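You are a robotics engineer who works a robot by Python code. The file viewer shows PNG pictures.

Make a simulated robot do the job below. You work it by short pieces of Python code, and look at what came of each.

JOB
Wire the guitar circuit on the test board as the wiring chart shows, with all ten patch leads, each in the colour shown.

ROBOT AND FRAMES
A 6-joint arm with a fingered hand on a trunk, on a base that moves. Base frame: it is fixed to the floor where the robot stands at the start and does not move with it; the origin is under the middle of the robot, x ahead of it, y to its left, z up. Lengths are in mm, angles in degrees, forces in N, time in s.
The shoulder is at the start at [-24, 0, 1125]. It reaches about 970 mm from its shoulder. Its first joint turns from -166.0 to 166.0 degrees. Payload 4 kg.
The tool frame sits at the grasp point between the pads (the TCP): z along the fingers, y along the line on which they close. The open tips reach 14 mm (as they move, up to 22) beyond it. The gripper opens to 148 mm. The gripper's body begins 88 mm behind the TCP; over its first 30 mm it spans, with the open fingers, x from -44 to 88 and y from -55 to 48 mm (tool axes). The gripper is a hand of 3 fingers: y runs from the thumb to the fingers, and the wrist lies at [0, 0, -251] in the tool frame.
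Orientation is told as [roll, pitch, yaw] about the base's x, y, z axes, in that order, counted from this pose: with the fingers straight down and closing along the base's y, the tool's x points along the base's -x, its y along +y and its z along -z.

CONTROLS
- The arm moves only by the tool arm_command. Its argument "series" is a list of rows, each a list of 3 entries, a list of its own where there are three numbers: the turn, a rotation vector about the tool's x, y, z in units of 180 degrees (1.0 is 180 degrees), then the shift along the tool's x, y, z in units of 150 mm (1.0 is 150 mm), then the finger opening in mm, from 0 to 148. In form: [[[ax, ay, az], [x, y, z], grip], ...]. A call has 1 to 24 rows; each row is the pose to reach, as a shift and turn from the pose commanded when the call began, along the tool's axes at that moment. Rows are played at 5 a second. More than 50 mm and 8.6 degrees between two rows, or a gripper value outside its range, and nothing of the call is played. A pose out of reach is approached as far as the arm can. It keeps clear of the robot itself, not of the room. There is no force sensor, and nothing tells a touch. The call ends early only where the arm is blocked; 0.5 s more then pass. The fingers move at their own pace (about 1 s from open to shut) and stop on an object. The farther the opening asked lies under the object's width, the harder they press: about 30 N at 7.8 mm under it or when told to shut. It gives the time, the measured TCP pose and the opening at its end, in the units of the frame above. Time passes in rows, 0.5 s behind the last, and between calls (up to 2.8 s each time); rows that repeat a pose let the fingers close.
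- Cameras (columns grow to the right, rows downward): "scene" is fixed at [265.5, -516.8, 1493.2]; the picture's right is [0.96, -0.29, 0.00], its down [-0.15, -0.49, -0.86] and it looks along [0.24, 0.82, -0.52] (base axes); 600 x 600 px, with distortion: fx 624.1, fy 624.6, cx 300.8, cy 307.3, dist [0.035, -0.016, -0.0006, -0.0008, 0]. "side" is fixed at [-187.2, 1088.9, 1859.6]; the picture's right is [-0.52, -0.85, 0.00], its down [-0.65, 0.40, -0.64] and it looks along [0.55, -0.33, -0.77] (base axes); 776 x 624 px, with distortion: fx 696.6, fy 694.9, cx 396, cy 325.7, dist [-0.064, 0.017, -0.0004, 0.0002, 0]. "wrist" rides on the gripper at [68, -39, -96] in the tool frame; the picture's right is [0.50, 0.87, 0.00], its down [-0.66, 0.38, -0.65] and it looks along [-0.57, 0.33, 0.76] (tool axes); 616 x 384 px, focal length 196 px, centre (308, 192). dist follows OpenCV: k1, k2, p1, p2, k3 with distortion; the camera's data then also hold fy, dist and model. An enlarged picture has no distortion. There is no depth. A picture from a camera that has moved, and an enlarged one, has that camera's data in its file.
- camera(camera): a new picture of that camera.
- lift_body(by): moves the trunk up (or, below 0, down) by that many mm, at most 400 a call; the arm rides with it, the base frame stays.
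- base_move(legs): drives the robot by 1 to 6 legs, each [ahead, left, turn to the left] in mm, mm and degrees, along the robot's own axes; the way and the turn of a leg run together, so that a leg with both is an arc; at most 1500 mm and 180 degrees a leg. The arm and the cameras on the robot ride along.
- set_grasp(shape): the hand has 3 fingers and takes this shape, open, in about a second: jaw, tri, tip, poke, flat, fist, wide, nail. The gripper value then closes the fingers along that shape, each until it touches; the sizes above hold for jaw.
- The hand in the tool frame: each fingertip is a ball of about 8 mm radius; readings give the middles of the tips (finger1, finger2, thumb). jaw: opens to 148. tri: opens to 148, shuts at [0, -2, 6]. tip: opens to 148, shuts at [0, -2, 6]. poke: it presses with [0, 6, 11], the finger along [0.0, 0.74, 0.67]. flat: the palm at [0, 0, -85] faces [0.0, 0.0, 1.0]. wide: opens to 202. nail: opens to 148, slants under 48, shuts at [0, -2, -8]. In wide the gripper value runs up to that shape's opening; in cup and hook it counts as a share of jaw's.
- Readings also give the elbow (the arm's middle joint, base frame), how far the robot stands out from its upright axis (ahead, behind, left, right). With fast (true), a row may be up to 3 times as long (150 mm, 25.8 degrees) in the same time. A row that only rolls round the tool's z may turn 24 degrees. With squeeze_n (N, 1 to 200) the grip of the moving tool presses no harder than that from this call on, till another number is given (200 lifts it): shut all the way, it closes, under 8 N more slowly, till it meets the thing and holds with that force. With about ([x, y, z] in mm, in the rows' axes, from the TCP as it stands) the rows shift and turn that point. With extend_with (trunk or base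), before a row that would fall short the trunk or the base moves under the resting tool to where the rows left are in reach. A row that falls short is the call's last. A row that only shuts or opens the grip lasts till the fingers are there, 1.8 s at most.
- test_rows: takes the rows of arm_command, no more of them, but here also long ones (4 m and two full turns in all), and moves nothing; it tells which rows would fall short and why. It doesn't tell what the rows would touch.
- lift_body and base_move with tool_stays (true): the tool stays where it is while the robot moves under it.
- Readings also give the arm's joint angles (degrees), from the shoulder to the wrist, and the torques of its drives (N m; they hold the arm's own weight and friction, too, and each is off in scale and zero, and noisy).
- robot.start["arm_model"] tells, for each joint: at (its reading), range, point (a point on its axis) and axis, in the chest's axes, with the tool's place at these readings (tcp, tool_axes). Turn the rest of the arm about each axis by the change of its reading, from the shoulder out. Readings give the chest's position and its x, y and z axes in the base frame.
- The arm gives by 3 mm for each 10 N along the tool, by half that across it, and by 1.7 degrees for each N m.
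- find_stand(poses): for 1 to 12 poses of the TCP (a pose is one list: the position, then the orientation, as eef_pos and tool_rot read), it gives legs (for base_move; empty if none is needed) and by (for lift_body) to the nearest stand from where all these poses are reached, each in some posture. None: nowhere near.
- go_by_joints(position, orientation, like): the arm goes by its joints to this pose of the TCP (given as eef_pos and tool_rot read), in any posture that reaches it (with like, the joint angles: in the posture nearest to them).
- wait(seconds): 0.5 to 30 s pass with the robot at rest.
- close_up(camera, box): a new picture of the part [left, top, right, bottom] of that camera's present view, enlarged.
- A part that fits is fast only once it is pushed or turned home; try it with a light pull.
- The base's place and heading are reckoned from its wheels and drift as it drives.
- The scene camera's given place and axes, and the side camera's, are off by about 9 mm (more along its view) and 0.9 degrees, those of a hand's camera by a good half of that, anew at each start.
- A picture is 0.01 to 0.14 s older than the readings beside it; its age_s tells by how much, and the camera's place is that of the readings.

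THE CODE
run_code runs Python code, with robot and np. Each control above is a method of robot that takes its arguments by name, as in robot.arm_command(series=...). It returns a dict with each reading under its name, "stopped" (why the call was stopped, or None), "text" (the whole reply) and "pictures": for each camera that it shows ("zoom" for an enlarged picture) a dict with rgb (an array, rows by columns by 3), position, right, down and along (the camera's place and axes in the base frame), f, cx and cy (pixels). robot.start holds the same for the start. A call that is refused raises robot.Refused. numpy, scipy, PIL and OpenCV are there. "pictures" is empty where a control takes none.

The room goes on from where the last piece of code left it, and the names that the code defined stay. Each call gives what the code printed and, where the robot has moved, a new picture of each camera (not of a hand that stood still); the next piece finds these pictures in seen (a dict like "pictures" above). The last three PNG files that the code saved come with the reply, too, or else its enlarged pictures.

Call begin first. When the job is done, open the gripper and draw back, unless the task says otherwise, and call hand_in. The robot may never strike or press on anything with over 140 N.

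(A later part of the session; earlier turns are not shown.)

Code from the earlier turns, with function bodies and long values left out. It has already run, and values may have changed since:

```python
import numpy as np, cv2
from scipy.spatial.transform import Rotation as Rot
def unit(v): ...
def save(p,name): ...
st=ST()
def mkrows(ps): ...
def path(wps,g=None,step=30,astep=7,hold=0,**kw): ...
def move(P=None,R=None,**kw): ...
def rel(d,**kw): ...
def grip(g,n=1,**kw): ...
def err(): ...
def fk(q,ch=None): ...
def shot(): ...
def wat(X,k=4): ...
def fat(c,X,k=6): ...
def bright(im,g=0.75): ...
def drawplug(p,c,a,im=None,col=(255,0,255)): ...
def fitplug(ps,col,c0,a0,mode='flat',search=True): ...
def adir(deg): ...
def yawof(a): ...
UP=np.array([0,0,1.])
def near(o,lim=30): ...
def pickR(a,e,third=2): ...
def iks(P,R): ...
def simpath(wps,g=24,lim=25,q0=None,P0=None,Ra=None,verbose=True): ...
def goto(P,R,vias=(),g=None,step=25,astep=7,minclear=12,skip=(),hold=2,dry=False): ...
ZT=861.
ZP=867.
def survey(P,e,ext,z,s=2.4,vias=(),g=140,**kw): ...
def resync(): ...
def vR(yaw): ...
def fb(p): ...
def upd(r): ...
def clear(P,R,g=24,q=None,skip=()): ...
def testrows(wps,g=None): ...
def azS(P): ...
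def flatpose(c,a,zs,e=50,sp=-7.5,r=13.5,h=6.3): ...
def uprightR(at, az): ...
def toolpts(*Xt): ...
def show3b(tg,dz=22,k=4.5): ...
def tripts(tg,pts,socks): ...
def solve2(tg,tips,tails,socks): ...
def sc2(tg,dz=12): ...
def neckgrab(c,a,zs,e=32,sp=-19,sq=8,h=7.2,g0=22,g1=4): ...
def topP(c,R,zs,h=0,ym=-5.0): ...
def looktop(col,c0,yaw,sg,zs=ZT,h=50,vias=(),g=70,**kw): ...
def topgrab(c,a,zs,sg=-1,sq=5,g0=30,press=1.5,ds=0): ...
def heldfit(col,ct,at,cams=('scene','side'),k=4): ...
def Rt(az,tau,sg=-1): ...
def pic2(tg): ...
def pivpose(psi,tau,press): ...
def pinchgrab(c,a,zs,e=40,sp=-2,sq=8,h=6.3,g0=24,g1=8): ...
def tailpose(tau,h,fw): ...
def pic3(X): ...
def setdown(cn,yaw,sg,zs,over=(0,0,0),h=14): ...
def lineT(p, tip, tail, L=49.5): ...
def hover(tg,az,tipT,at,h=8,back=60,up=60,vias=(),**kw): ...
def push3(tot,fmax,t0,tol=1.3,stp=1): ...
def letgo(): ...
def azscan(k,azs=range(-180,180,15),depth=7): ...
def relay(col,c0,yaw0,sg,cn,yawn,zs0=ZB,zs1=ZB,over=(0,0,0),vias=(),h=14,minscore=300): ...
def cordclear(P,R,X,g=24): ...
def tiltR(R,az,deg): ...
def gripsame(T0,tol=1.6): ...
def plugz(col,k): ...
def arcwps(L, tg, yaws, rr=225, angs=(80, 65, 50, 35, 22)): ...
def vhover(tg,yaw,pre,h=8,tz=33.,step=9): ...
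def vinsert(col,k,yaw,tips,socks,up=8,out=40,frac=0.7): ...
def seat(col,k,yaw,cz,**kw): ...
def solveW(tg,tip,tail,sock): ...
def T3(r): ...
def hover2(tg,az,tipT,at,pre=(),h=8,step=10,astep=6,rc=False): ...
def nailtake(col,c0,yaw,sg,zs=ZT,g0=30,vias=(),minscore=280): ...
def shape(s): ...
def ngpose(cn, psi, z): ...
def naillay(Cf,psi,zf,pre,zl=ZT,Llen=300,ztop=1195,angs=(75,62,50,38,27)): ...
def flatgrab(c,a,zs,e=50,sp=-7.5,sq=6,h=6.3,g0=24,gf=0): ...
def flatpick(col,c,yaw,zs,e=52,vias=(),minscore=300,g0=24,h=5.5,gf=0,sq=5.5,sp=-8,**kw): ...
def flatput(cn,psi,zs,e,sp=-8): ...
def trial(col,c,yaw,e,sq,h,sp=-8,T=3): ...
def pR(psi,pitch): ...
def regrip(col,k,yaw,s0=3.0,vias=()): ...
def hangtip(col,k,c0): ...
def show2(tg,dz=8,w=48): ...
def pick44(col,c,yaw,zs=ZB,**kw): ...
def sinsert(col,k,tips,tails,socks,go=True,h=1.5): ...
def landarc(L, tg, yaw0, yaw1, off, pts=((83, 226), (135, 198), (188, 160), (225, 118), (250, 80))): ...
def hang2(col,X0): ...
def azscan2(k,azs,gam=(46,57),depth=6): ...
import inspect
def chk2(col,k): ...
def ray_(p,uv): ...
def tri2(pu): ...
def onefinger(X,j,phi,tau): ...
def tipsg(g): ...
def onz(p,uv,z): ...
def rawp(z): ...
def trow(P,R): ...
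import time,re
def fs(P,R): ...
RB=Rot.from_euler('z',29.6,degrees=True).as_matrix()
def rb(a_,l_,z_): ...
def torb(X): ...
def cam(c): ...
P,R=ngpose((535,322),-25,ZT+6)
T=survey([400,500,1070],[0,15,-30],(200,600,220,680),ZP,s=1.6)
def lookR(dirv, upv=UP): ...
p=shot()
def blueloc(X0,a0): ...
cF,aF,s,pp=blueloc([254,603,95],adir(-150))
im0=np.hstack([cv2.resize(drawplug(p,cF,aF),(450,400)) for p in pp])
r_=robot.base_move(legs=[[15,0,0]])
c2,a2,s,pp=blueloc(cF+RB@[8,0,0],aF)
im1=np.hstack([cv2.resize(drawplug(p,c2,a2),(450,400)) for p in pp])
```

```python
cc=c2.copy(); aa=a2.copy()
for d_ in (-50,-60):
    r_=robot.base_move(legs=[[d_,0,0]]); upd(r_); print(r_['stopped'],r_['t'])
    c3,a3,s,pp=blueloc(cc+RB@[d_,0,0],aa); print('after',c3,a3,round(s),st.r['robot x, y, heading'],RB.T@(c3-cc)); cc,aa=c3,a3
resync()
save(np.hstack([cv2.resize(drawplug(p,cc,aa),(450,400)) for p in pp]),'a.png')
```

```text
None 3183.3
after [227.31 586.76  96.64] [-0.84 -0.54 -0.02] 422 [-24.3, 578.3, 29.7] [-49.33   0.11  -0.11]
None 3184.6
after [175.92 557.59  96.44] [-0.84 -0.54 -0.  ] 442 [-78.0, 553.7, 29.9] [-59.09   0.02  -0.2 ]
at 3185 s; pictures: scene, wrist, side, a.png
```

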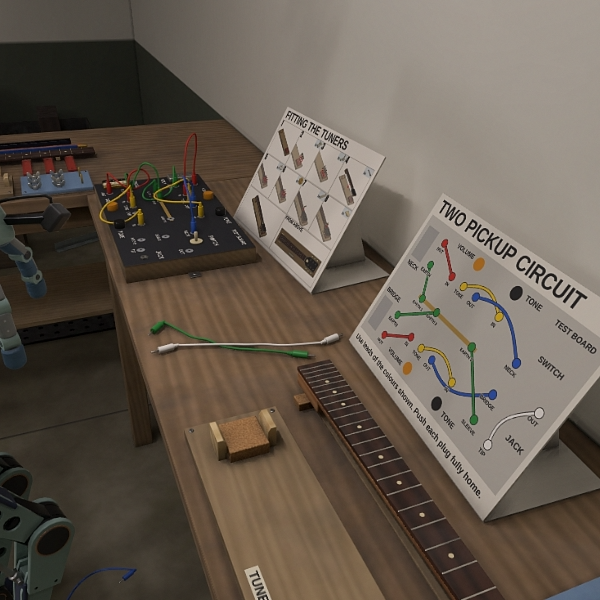

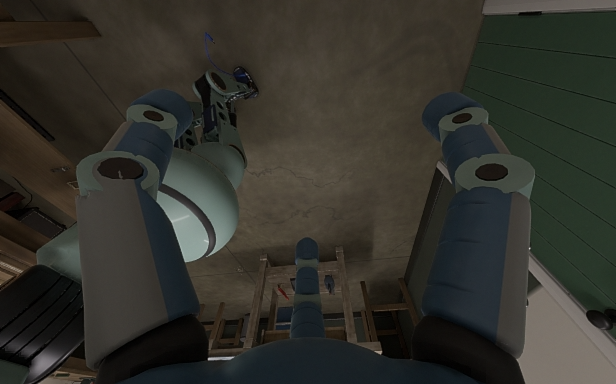

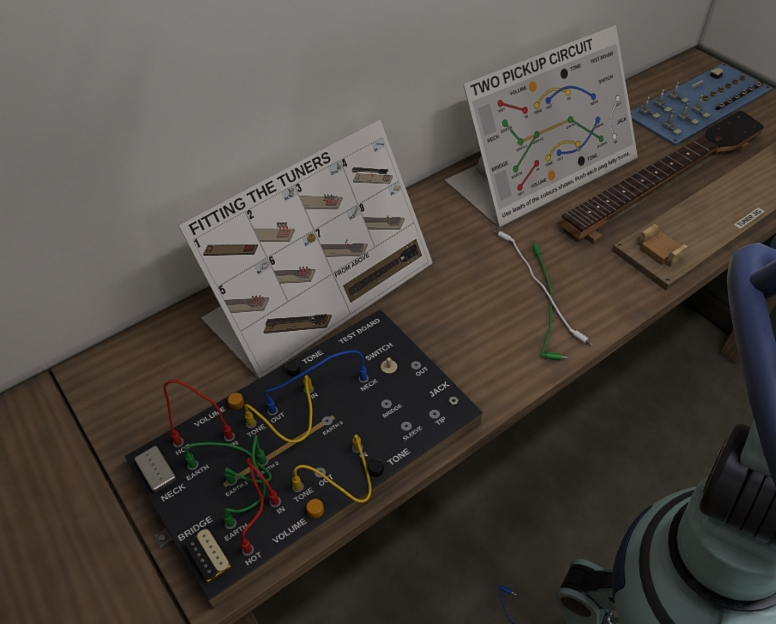

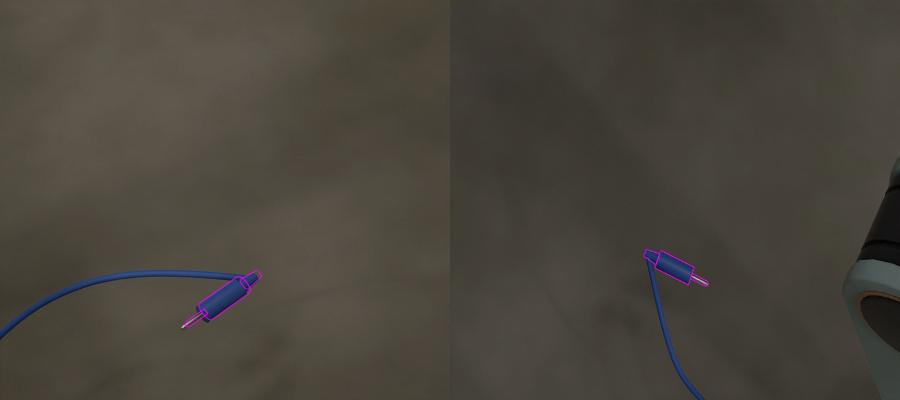

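```python
P0_=st.P.copy()
for d_ in (-60,-60,-60,-60):
    r_=robot.base_move(legs=[[d_,0,0]]); upd(r_); assert r_['stopped'] is None
resync(); cc=cc+(st.P-P0_)*[1,1,0]; print(st.r['robot x, y, heading'],st.r['chest position'],st.P,cc)
p=wat(cc,6); save(bright(p,0.6),'a.png')
print(st.Z,st.T)
```

```text
[-288.9, 433.4, 29.5] [-335.19  407.67 1128.3 ] [ -90.28    3.05 1120.9 ] [-32.58 439.54  96.44]
[[ 1.  0.  0.]
 [-0.  1.  0.]
 [ 0.  0.  1.]] [-0.89 -0.2   0.  ]
at 3190 s; pictures: scene, wrist, side, a.png
```

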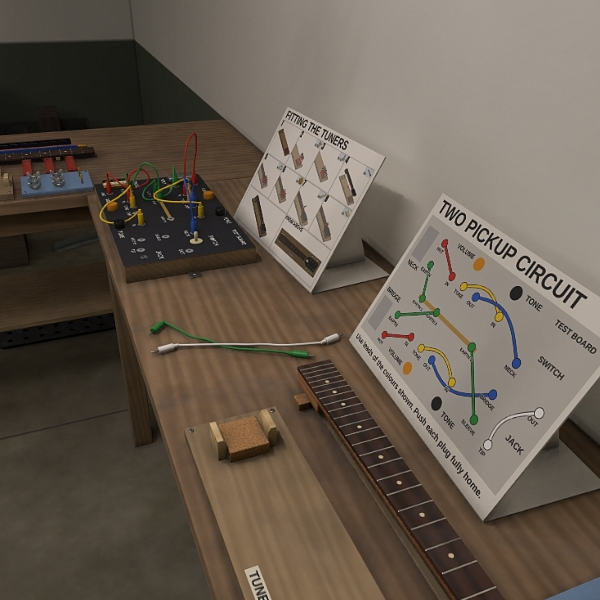

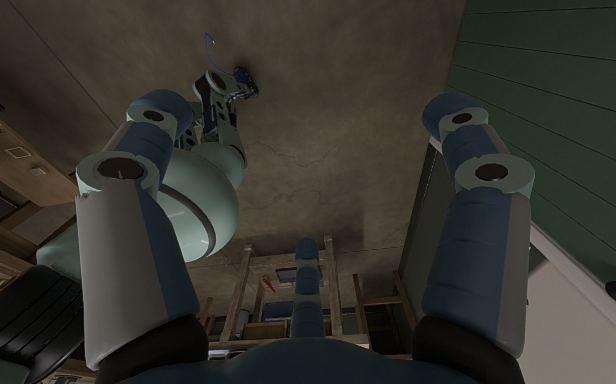

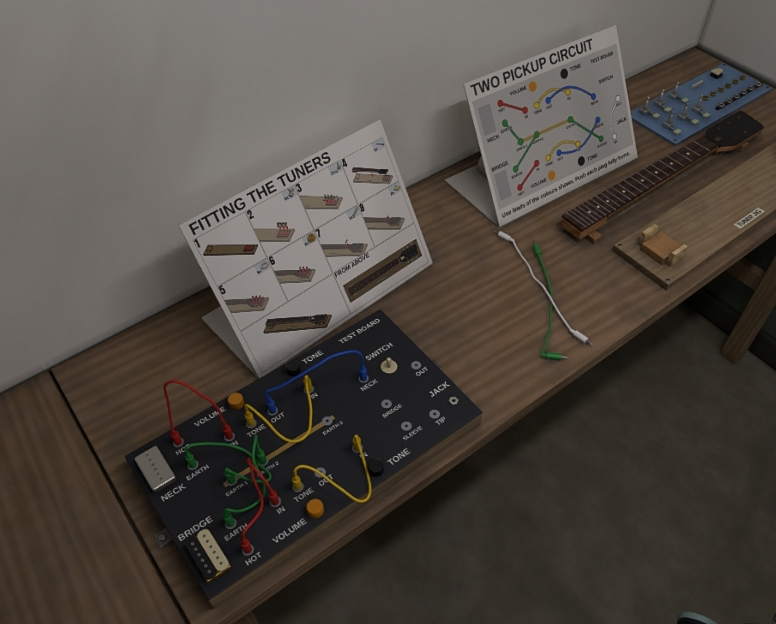

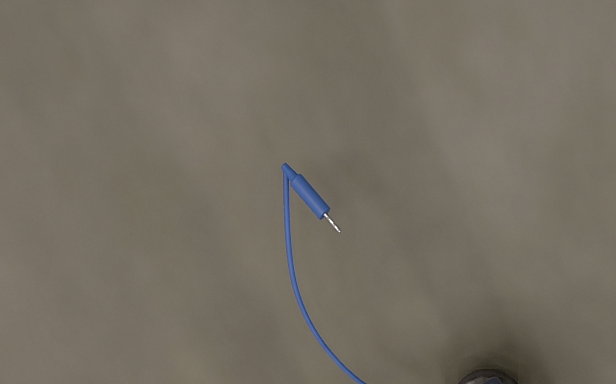

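```python
ims=[]
for d_ in (-90,-90,-88):
    r_=robot.lift_body(by=d_); upd(r_); resync()
    print(r_['stopped'],st.P,st.r['chest position'],st.r['chest axes'][0],st.r['trunk travel left (down, up)'],st.r['stands out'],st.q)
    ims.append(bright(wat(cc+RB@[-80,0,0],4),0.6))
save(np.hstack(ims),'a.png')
```

```text
None [ -89.68    3.35 1030.7 ] [-347.6   401.69 1040.1 ] [ 0.86  0.48 -0.18] [-184.0, 133.0] [260.0, 311.0, 366.0, 563.0] [95.6 16.8  0.  96.7 11.1 68.1 54.7]
None [-89.58   2.75 941.7 ] [-339.4   404.07  948.6 ] [ 0.85  0.48 -0.22] [-94.0, 223.0] [260.0, 317.0, 366.0, 562.0] [97.5 17.2  0.  96.6 13.1 68.6 52. ]
None [-89.98   2.65 854.4 ] [-325.18  414.75  863.  ] [ 0.84  0.48 -0.24] [-6.0, 311.0] [260.0, 308.0, 366.0, 562.0] [100.3  18.    0.   96.5  14.5  69.   48.6]
at 3195 s; pictures: scene, wrist, side, a.png
```

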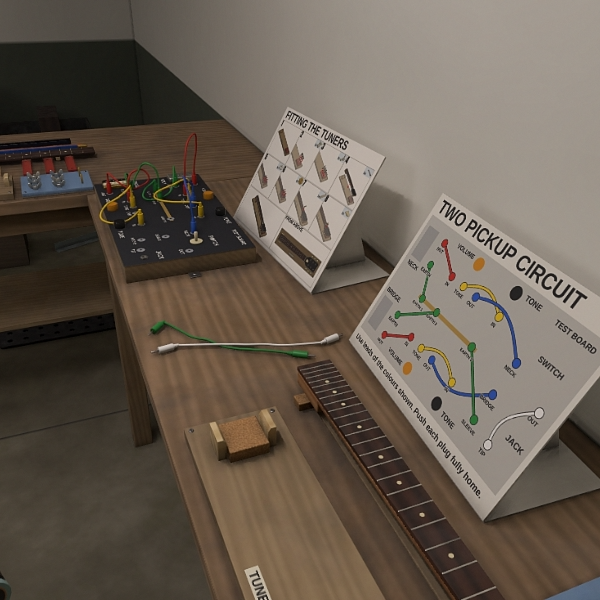

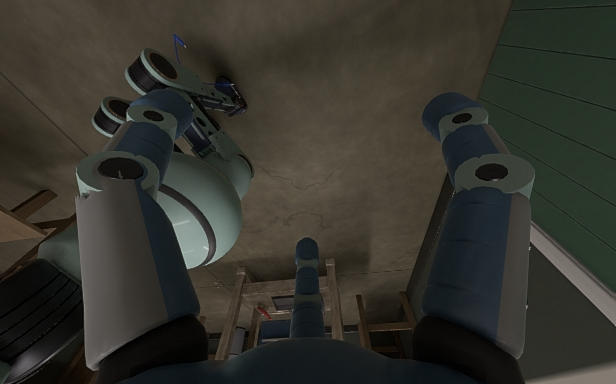

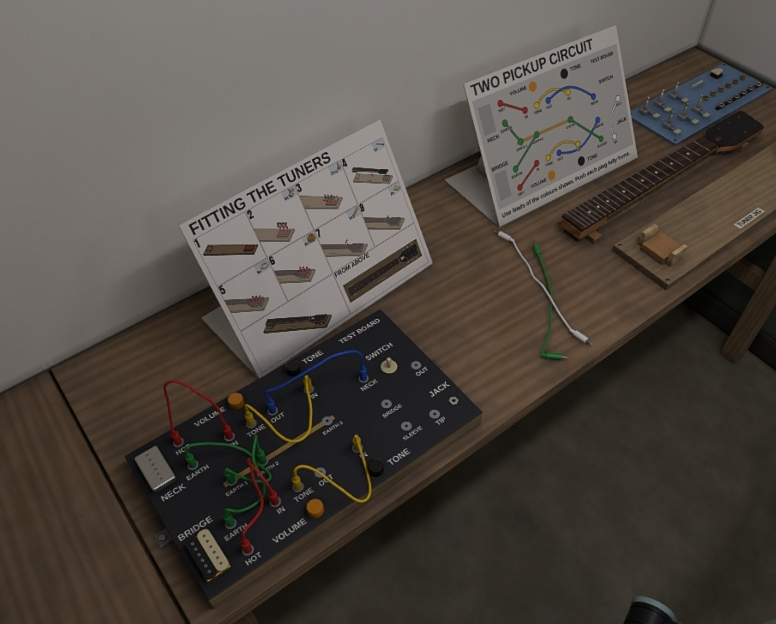

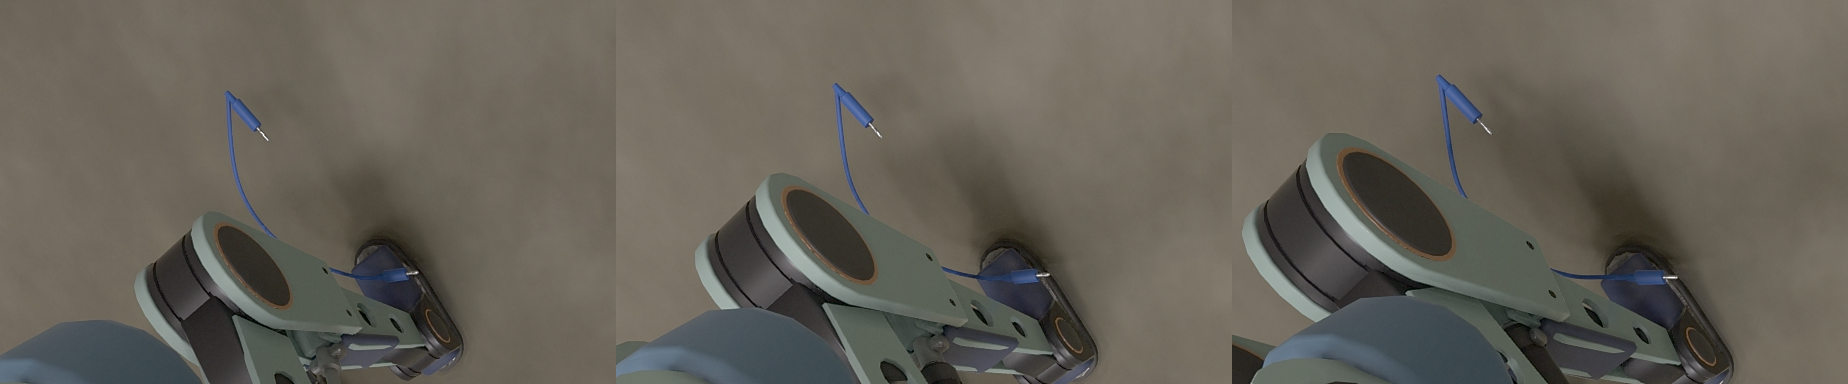

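```python
B0=np.array([-288.9,433.4,0]); RB=Rot.from_euler('z',29.5,degrees=True).as_matrix()
print(torb(cc),torb(st.P),torb(st.r['chest position']))
W=[(rb(300,-330,750),vR(-215)),(rb(350,-270,500),vR(-215)),(rb(380,-230,300),vR(-215))]
ok,q,w,qs=simpath(W,140); print(ok)
for P,R in W: print(P.round(),[q.round() for q in iks(P,R)], [x.round() for x in fk(iks(P,R)[0])[2]][2])
testrows(W)
```

```text
[ 226.11 -120.87   96.44] [ -38.98 -472.86  854.4 ] [-40.76   1.63 863.  ]
  ok end q [27.02 66.79  0.   93.8  43.01  9.3  85.54] {}
True
[135. 294. 750.] [array([ 51.,  11.,   0., 110.,  14.,  51.,  95.])] [-124.  431. 1188.]
[149. 371. 500.] [array([  36.,   38.,    0.,  112., -155.,  -19.,  -85.]), array([ 36.,  38.,   0., 112.,  25.,  19.,  95.])] [  13.  429. 1065.]
[155. 420. 300.] [array([  27.,   67.,    0.,   94., -137.,   -9.,  -95.]), array([27., 67.,  0., 94., 43.,  9., 86.])] [ 74. 453. 887.]
every row is in reach
fingertips at the last pose, as now bent (base frame): [[190.0, 349.0, 293.0], [79.0, 427.0, 293.0], [202.0, 485.0, 293.0]]
at 3195 s; pictures: scene, wrist, side
```

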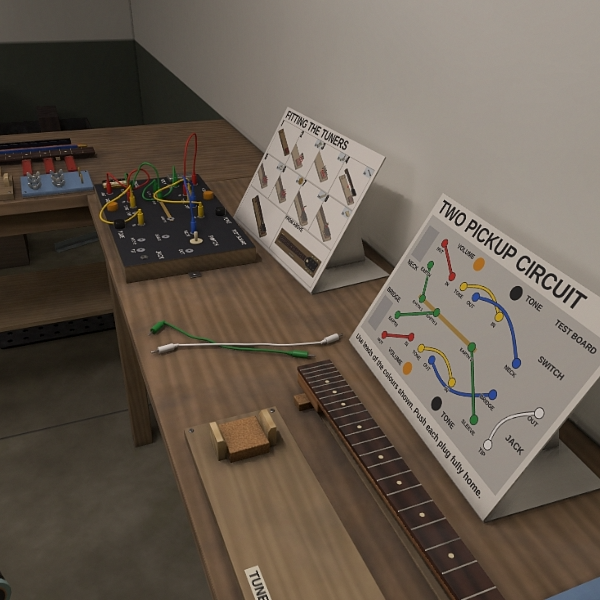

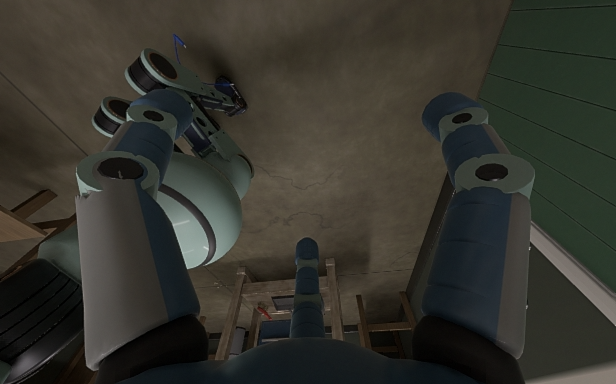

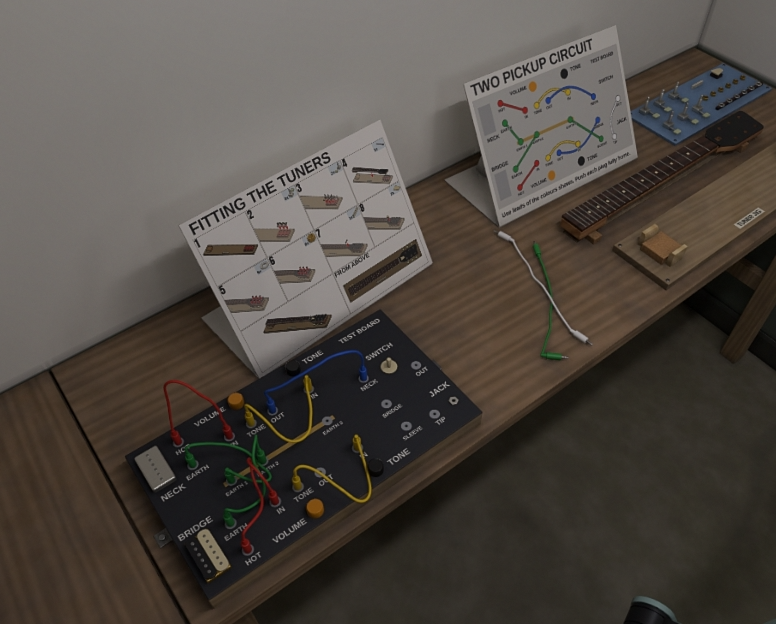

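```python
SHO=np.array(st.r['chest position'])+np.array(st.r['chest axes'][0])*30
def inR(azw,tilt,yaw):
    # hand leaning outward (wrist towards world azimuth azw) by tilt
    R=tiltR(vR(yaw),azw,tilt); 
    if -R[:,2]@adir(azw)<0: R=tiltR(vR(yaw),azw,-tilt)
    return R
def wpose(azw,rad,zw,tilt,yaw):
    R=inR(azw,tilt,yaw); Wp=np.r_[(SHO+adir(azw)*rad)[:2],zw]; return Wp+R[:,2]*251,R
aP=adir(212); cP=cc.copy(); ZS=90.4
Rp=pickR(aP,44); print('pick thumb dir',Rp@[0,-1,0],'cam',Rp@[68,-39,0],[q.round() for q in iks(*flatpose(cP,aP,ZS,44))])
Wd=[wpose(-40,450,1000,15,-230),wpose(-30,440,750,22,-245),wpose(-25,440,520,30,-250),wpose(-15,450,380,40,-260)]
ok,q,w,qs=simpath(Wd,40); print(ok)
for P,R in Wd: print(P.round(),torb(P).round(),(P-R[:,2]*251).round(),[q.round() for q in iks(P,R) if q[5]>0])
testrows(Wd,40)
```

```text
pick thumb dir [-0.59 -0.37  0.72] cam [-59.01  43.31  28.05] []
  ok end q [ 36.44  95.91   0.    62.55  15.43  51.67 146.71] {}
True
[ -5. 182. 758.] [ 123. -359.  758.] [  45.  140. 1000.] [array([ 74.,  15.,   0., 111.,  13.,  66.,  87.])]
[ -0. 256. 517.] [ 164. -296.  517.] [ 81. 209. 750.] [array([ 57.,  42.,   0., 115.,  19.,  40., 108.])]
[-15. 296. 303.] [ 171. -254.  303.] [ 99. 243. 520.] [array([ 47.,  74.,   0.,  92.,  22.,  36., 118.])]
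[-21. 354. 188.] [ 194. -201.  188.] [135. 313. 380.] [array([ 36.,  96.,   0.,  63.,  15.,  52., 147.])]
every row is in reach
fingertips at the last pose, as now bent (base frame): [[-48.0, 281.0, 186.0], [-59.0, 411.0, 223.0], [39.0, 373.0, 136.0]]
at 3195 s; pictures: scene, wrist, side
```

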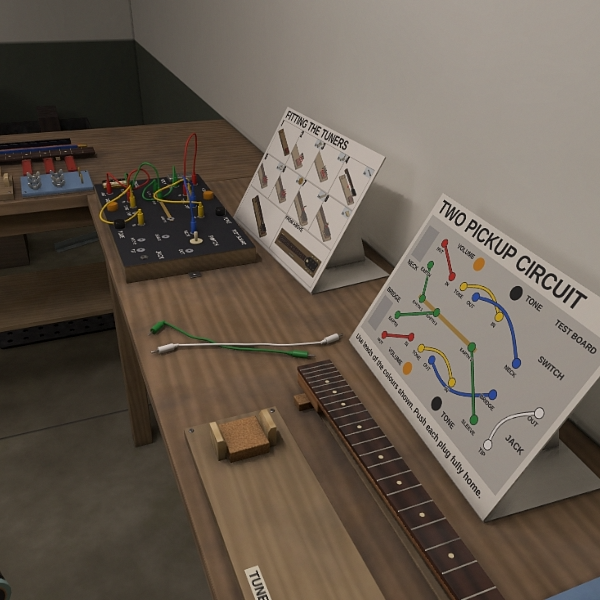

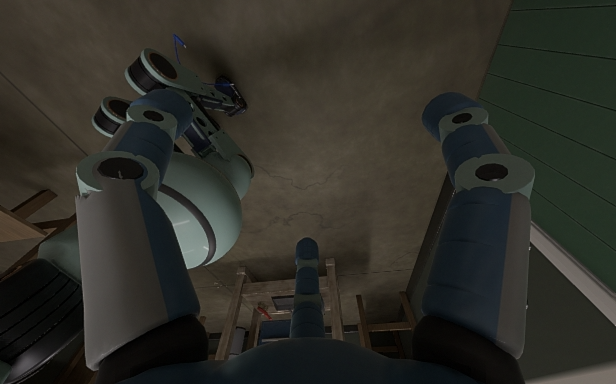

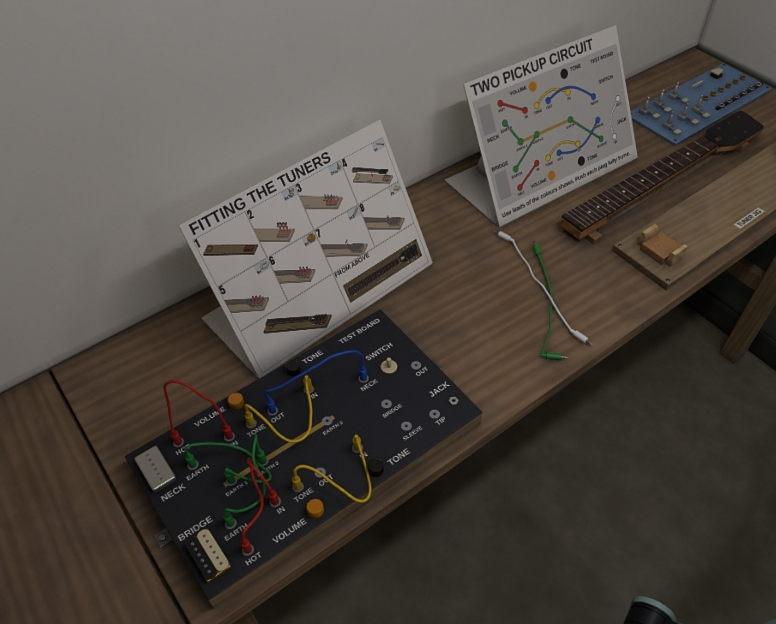

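```python
grip(36,5)
Wd=[wpose(-45,450,1000,15,-205),wpose(-35,450,750,22,-190),wpose(-28,460,520,25,-175),wpose(-22,470,420,28,-165)]
ok,q,w,qs=simpath(Wd,36); assert ok
for P,R in Wd: print(P.round(),torb(P).round(),(P-R[:,2]*251).round(),[q.round() for q in iks(P,R) if q[5]>0])
testrows(Wd,36)
path(Wd,step=20,astep=5,hold=3); print(st.r['stopped'],st.q,err(),st.r['chest position'])
p=shot(); save(cv2.resize(bright(p,0.6),(1232,768),interpolation=cv2.INTER_CUBIC),'a.png')
```

```text
ok end q [43.33 90.95  0.   67.56 19.5  41.21 41.51] {}
[-28. 157. 758.] [  91. -369.  758.] [  18.  111. 1000.] [array([ 79.,  17.,   0., 111.,  13.,  66.,  56.])]
[ -8. 225. 517.] [ 142. -320.  517.] [ 69. 171. 750.] [array([ 62.,  43.,   0., 113.,  19.,  41.,  48.])]
[ 13. 263. 293.] [ 179. -297.  293.] [106. 213. 520.] [array([50., 76.,  0., 88., 24., 35., 40.])]
[ 27. 297. 198.] [ 208. -274.  198.] [136. 253. 420.] [array([43., 91.,  0., 68., 19., 41., 42.])]
every row is in reach
fingertips at the last pose, as now bent (base frame): [[49.0, 292.0, 179.0], [9.0, 279.0, 196.0], [21.0, 322.0, 199.0]]
None [43.4 91.2  0.  67.  19.5 41.6 41.7] (array([ 2.15, -1.11, -2.18]), array([ 0.06, -0.  , -0.1 ])) [-325.08  414.85  863.1 ]
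at 3208 s; pictures: scene, wrist, side, a.png
```

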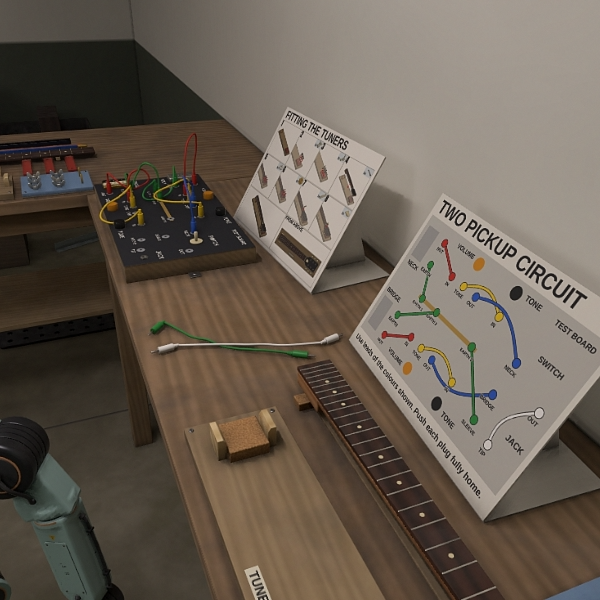

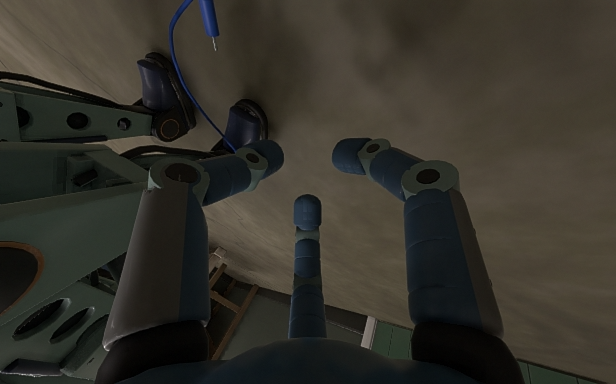

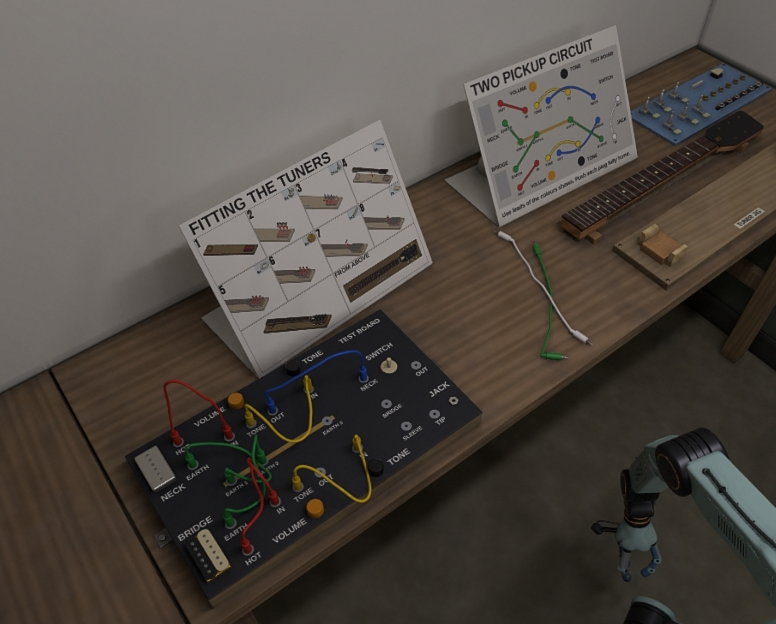

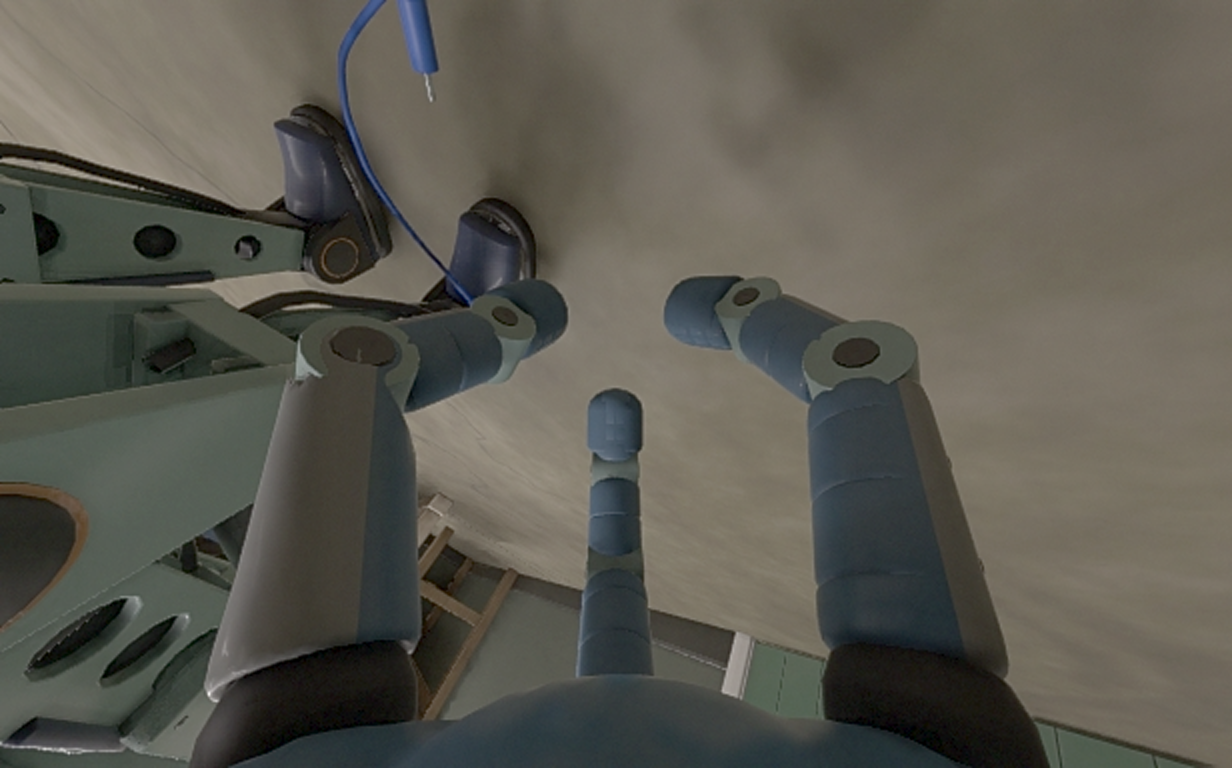

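```python
def tr(wps,g=None):
    ps=[(np.array(p,float),r,st.g if g is None else g) for p,r in wps]; t=robot.test_rows(series=mkrows(ps))['text']; return t.split('\nfingertips')[0]
for azw,tilt in [(32,25),(32,33),(5,25),(5,33),(-20,30),(-50,30)]:
    R=inR(azw,tilt,-148); out_=adir(0)*90
    W=[(cP+out_+UP*70,R),(cP+UP*60,R),(cP+UP*30,R),(cP+UP*15,R),(cP+UP*7,R),(cP,R),(cP-UP*10,R)]
    print(azw,tilt,[q.round() for q in iks(cP,R) if q[5]>0],tr(W,30)[:330])
```

```text
32 25 [array([ 14., 100.,   0.,  66.,  -9.,  24.,  82.])] would fall short: row 5, 6, 7 (row 5: the arm would meet the robot's body; short by 8.0 mm and 0.0 degrees; no clear posture reaches the last pose from here; it does with the base 212.0 mm ahead and 212.0 to the left; with extend_with the robot looks for a place from which the rows are in reach)
32 33 [array([ 13., 105.,   0.,  55.,  -9.,  39.,  82.])] would fall short: row 5, 6, 7 (row 5: the arm would meet the robot's body; short by 8.0 mm and 0.0 degrees; no clear posture reaches the last pose from here; it does with the base 212.0 mm ahead and 212.0 to the left; with extend_with the robot looks for a place from which the rows are in reach)
5 25 [array([ 20., 101.,   0.,  64.,  14.,  27.,  53.])] would fall short: row 6, 7 (row 6: the arm would meet the robot's body; short by 10.0 mm and 0.0 degrees; no clear posture reaches the last pose from here; it does with the base 212.0 mm ahead and 212.0 to the left; with extend_with the robot looks for a place from which the rows are in reach)
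5 33 [array([ 20., 106.,   0.,  52.,  10.,  43.,  57.])] would fall short: row 6, 7 (row 6: the arm would meet the robot's body; short by 8.0 mm and 0.0 degrees; no clear posture reaches the last pose from here; with extend_with the robot looks for a place from which the rows are in reach)
-20 30 [array([ 26., 104.,   0.,  58.,  29.,  37.,  32.])] would fall short: row 5, 6, 7 (row 5: the arm would meet the robot's body; short by 7.0 mm and 0.0 degrees; no clear posture reaches the last pose from here; with extend_with the robot looks for a place from which the rows are in reach)
-50 30 [array([ 33., 105.,   0.,  64.,  56.,  35.,  -2.])] would fall short: row 4, 5, 6, 7 (row 4: the arm would meet the robot's body; short by 6.0 mm and 0.0 degrees; no clear posture reaches the last pose from here; it does with the base -71.0 mm ahead and -71.0 to the left; with extend_with the robot looks for a place from which the rows are in reach)
at 3208 s; pictures: scene, wrist, side
```

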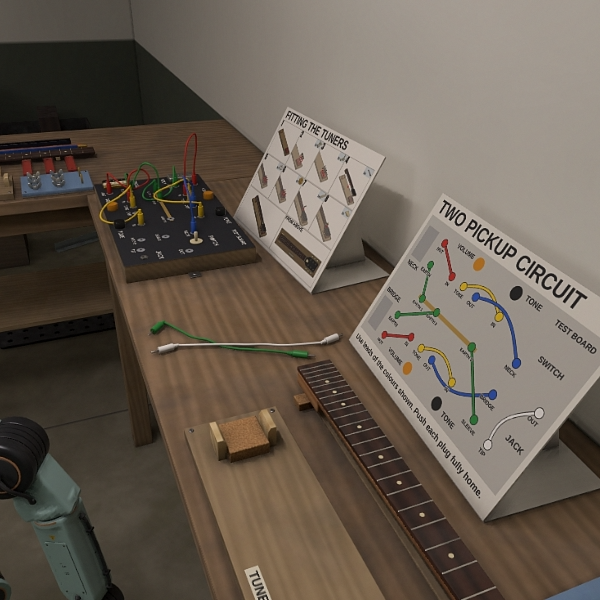

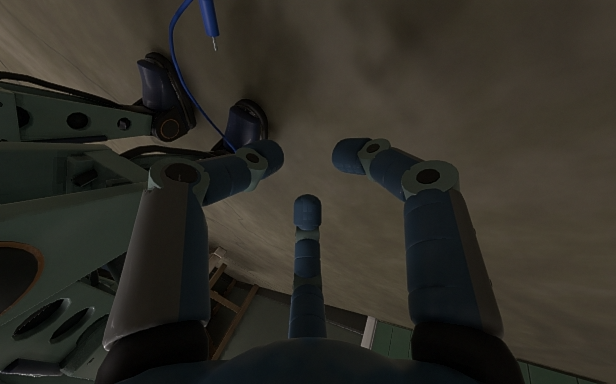

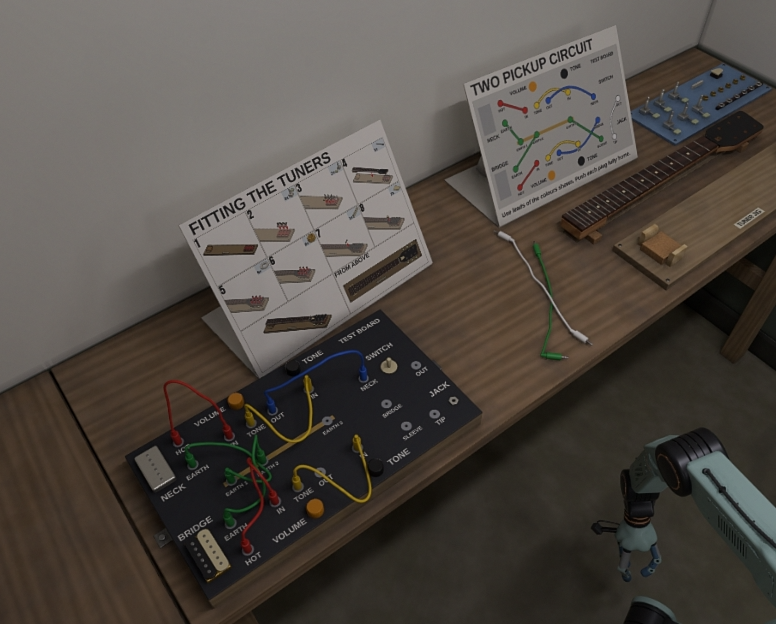

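```python
pk1=shot()
R=inR(15,30,-148); W=[(cP+adir(0)*90+UP*75,R),(cP+adir(0)*25+UP*60,R)]
print(tr(W,36)); ok,q,w,qs=simpath(W,36); assert ok
path(W,step=12,astep=4,hold=3); print(st.r['stopped'],st.q,err())
pk2=shot(); save(cv2.resize(bright(pk2,0.6),(1232,768),interpolation=cv2.INTER_CUBIC),'a.png')
p=wat(cP,3); c,a,s=fitplug([p],'blue',cP,aP,'flat'); print(c,yawof(a),s); save(drawplug(p,c,a),'b.png')
for azw,tilt in [(15,0),(15,8),(15,14),(15,20),(32,15),(-20,15)]:
    R=inR(azw,tilt,-148)
    W=[(cP+UP*40,R),(cP+UP*20,R)]
    print(azw,tilt,[q.round() for q in iks(cP+UP*20,R)],tr(W,30)[:150])
```

```text
every row is in reach
  ok end q [18.84 93.08  0.   69.03  3.51 34.55 64.54] {}
None [18.8 93.2  0.  68.6  3.6 34.9 64.8] (array([ 0.05,  0.17, -0.74]), array([-0.21,  0.02, -0.16]))
[-36.11 435.83  96.44] -145.98868342526404 341.2818367291501
15 0 [array([ 19.,  95.,   0.,  92., -14., -20.,  81.])] would fall short: row 1, 2 (row 1: the arm can't take that pose from this posture; short by 15.0 mm and 14.0 degrees; the last pose is in reach with t
15 8 [array([ 19.,  94.,   0.,  87., -33.,  -7., 101.]), array([ 19.,  94.,   0.,  87., 147.,   7., -79.])] would fall short: row 1, 2 (row 1: the arm can't take that pose from this posture; short by 9.0 mm and 6.0 degrees; another posture of the arm reaches
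15 14 [array([  19.,   94.,    0.,   82., -141.,   -6., -150.]), array([19., 94.,  0., 82., 38.,  6., 30.])] every row is in reach
15 20 [array([18., 96.,  0., 76., 11., 15., 57.])] every row is in reach
32 15 [array([ 16.,  94.,   0.,  82., -11.,   5.,  83.])] every row is in reach
-20 15 [array([24., 95.,  0., 81., 71., 13., -8.]), array([  24.,   95.,    0.,   81., -109.,  -13.,  172.])] every row is in reach
at 3213 s; pictures: scene, wrist, side, a.png, b.png
```

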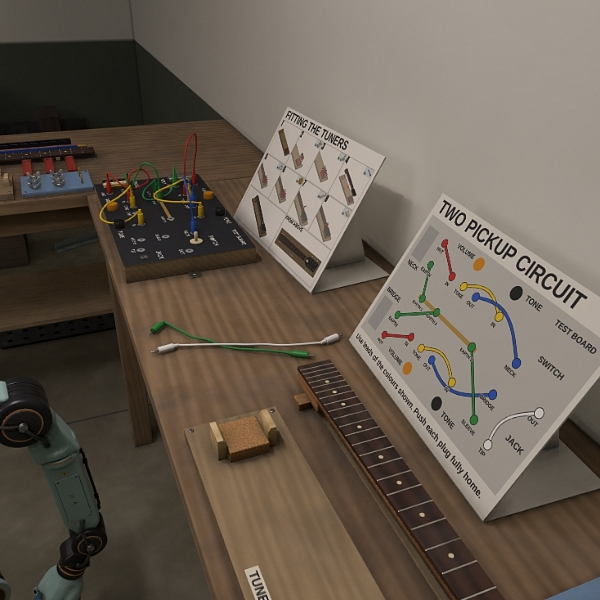

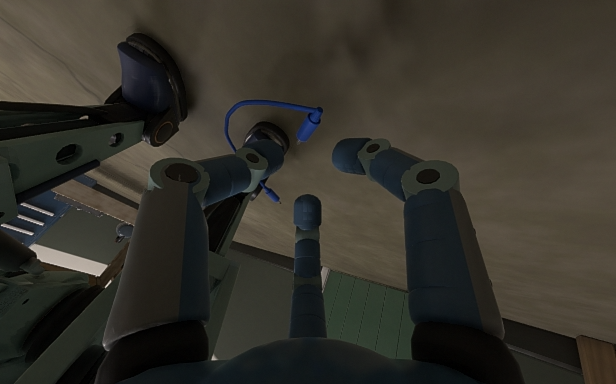

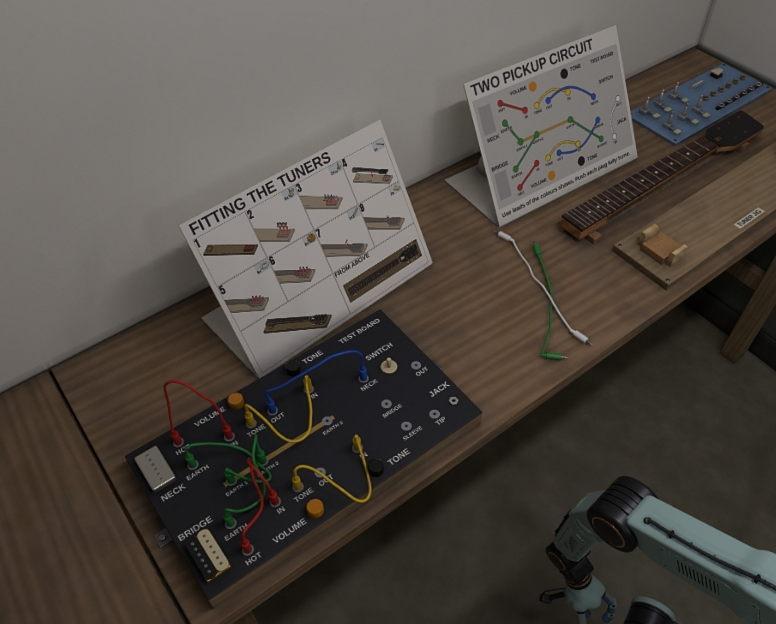

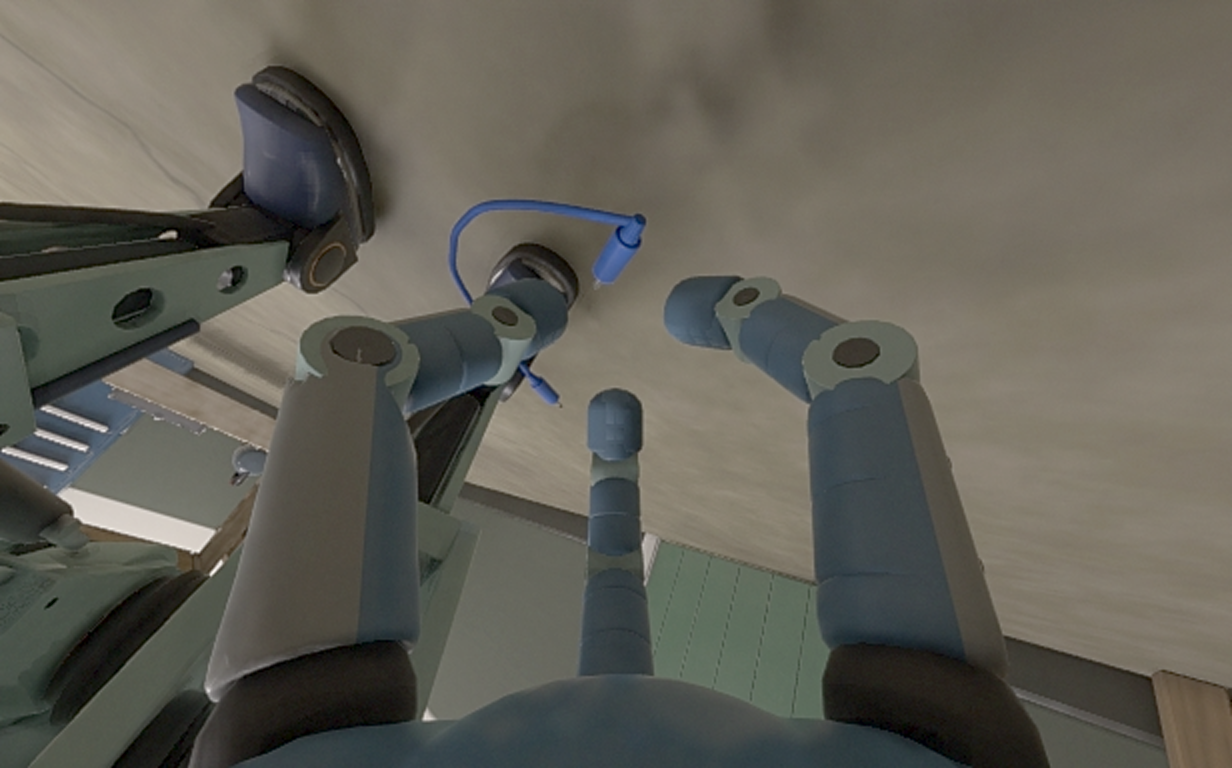

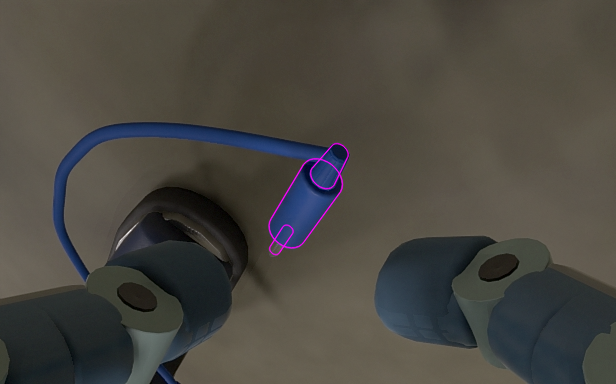

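```python
pA=p
ks=fb(fat('scene',rb(220,-110,330),6)); kd=fb(fat('side',rb(220,-110,330),6))
R=inR(0,30,-195); W=[(cP+adir(0)*25+UP*60,R)]
print(tr(W,36)); ok,q,w,qs=simpath(W,36); assert ok
path(W,step=12,astep=5,hold=3); print(st.r['stopped'],st.q,err())
pB=wat(c,3); c2,a2,s=fitplug([pA,pB],'blue',c,a,'free'); print(c2,a2,yawof(a2),s,torb(c2))
save(np.hstack([drawplug(pA,c2,a2),drawplug(pB,c2,a2)]),'b.png')
save(np.hstack([bright(ks,0.6),bright(kd,0.6)[:600]]),'a.png')
```

```text
every row is in reach
  ok end q [22.48 93.53  0.   68.55 14.5  35.82 97.09] {}
None [22.6 93.6  0.  68.3 14.7 35.8 97. ] (array([ 0.45, -0.23, -0.84]), array([ 0.03, -0.2 , -0.15]))
[-34.77 436.96  98.39] [-0.83 -0.56 -0.01] -146.19934439193983 339.43530564884054 [ 222.94 -122.04   98.39]
at 3215 s; pictures: scene, wrist, side, b.png, a.png
```

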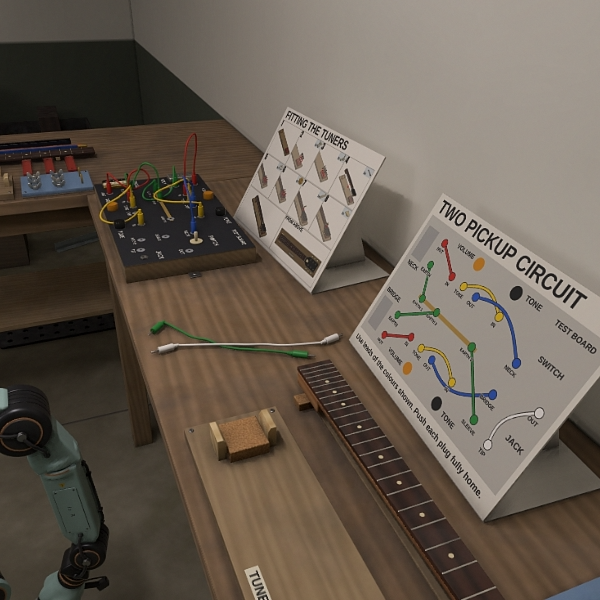

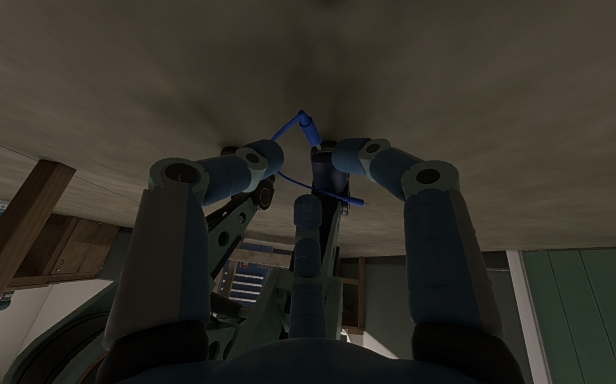

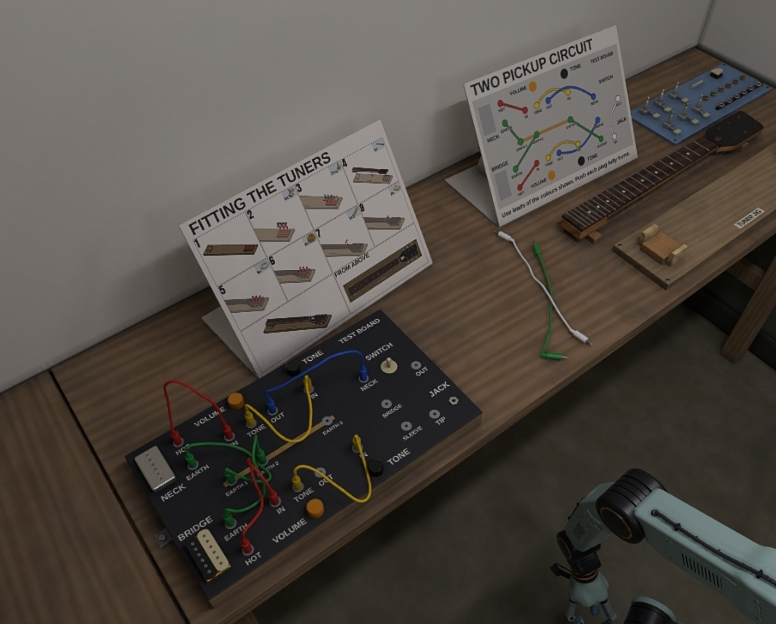

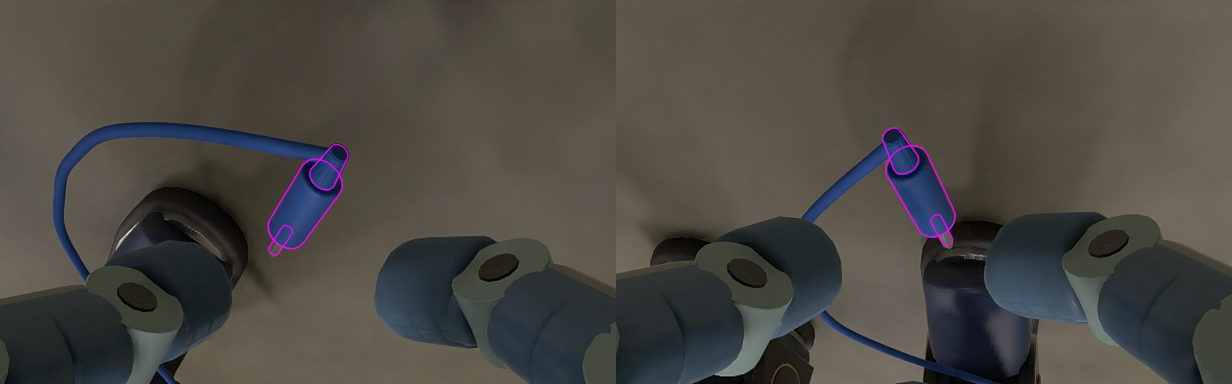

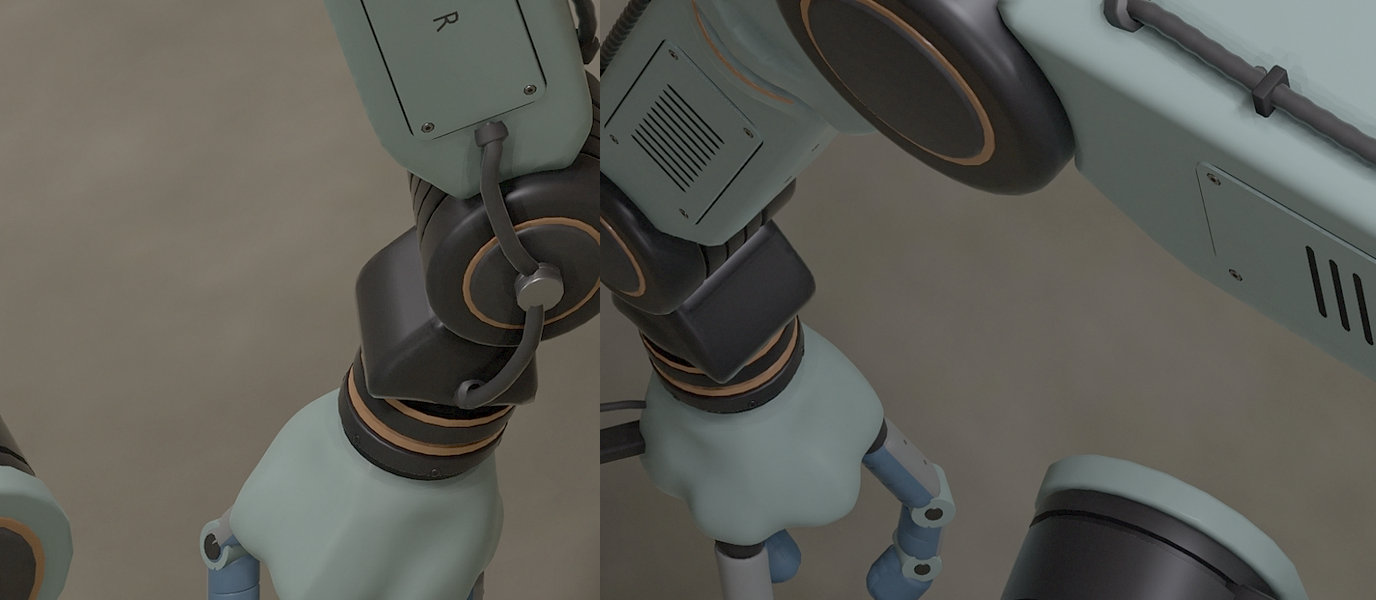

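```python
cP=c2.copy(); aP=unit(a2*[1,1,0])
TI=np.array(st.r['fingertips']); print(TI)
def lowest(P,R): 
    return (P+TI@R.T)
def probe(a_,l_,R,j,zs):
    # put fingertip j at robot (a_,l_) and lower it; returns first height (tip centre) that is refused
    W=[(rb(a_,l_,135)-R@TI[j],R)]+[(rb(a_,l_,z)-R@TI[j],R) for z in zs]
    t=tr(W)
    m=re.search(r'row (\d+): ([^;]*)',t)
    return (([135]+list(zs))[int(m.group(1))-1],m.group(2)[:22]) if m else None
R=inR(0,30,-195); print((TI@R.T).round(1), [ (RB.T@v).round() for v in TI@R.T])
j=int(np.argmin((TI@R.T)[:,2]))
zs=list(np.arange(106,84,-1.0))
for a_,l_ in [(200,-110),(220,-110),(230,-125),(240,-130),(250,-135),(265,-145)]:
    print(a_,l_,round(np.hypot(a_,l_)),probe(a_,l_,R,j,zs))
```

```text
[[ 23.5  13.5   5.6]
 [-21.7  13.4   6. ]
 [ -0.1 -25.4   6.2]]
[[ 13.8 -19.1 -14.5]
 [-24.2  -7.3   7. ]
 [  2.5  24.6  -8.6]] [array([  3., -23., -14.]), array([-25.,   6.,   7.]), array([14., 20., -9.])]
200 -110 228 (np.float64(102.0), 'the arm would meet the')
220 -110 246 (np.float64(102.0), 'the arm would meet the')
230 -125 262 (np.float64(102.0), 'the arm would meet the')
240 -130 273 (np.float64(92.0), 'the arm would meet the')
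250 -135 284 None
265 -145 302 None
at 3215 s; pictures: scene, wrist, side
```

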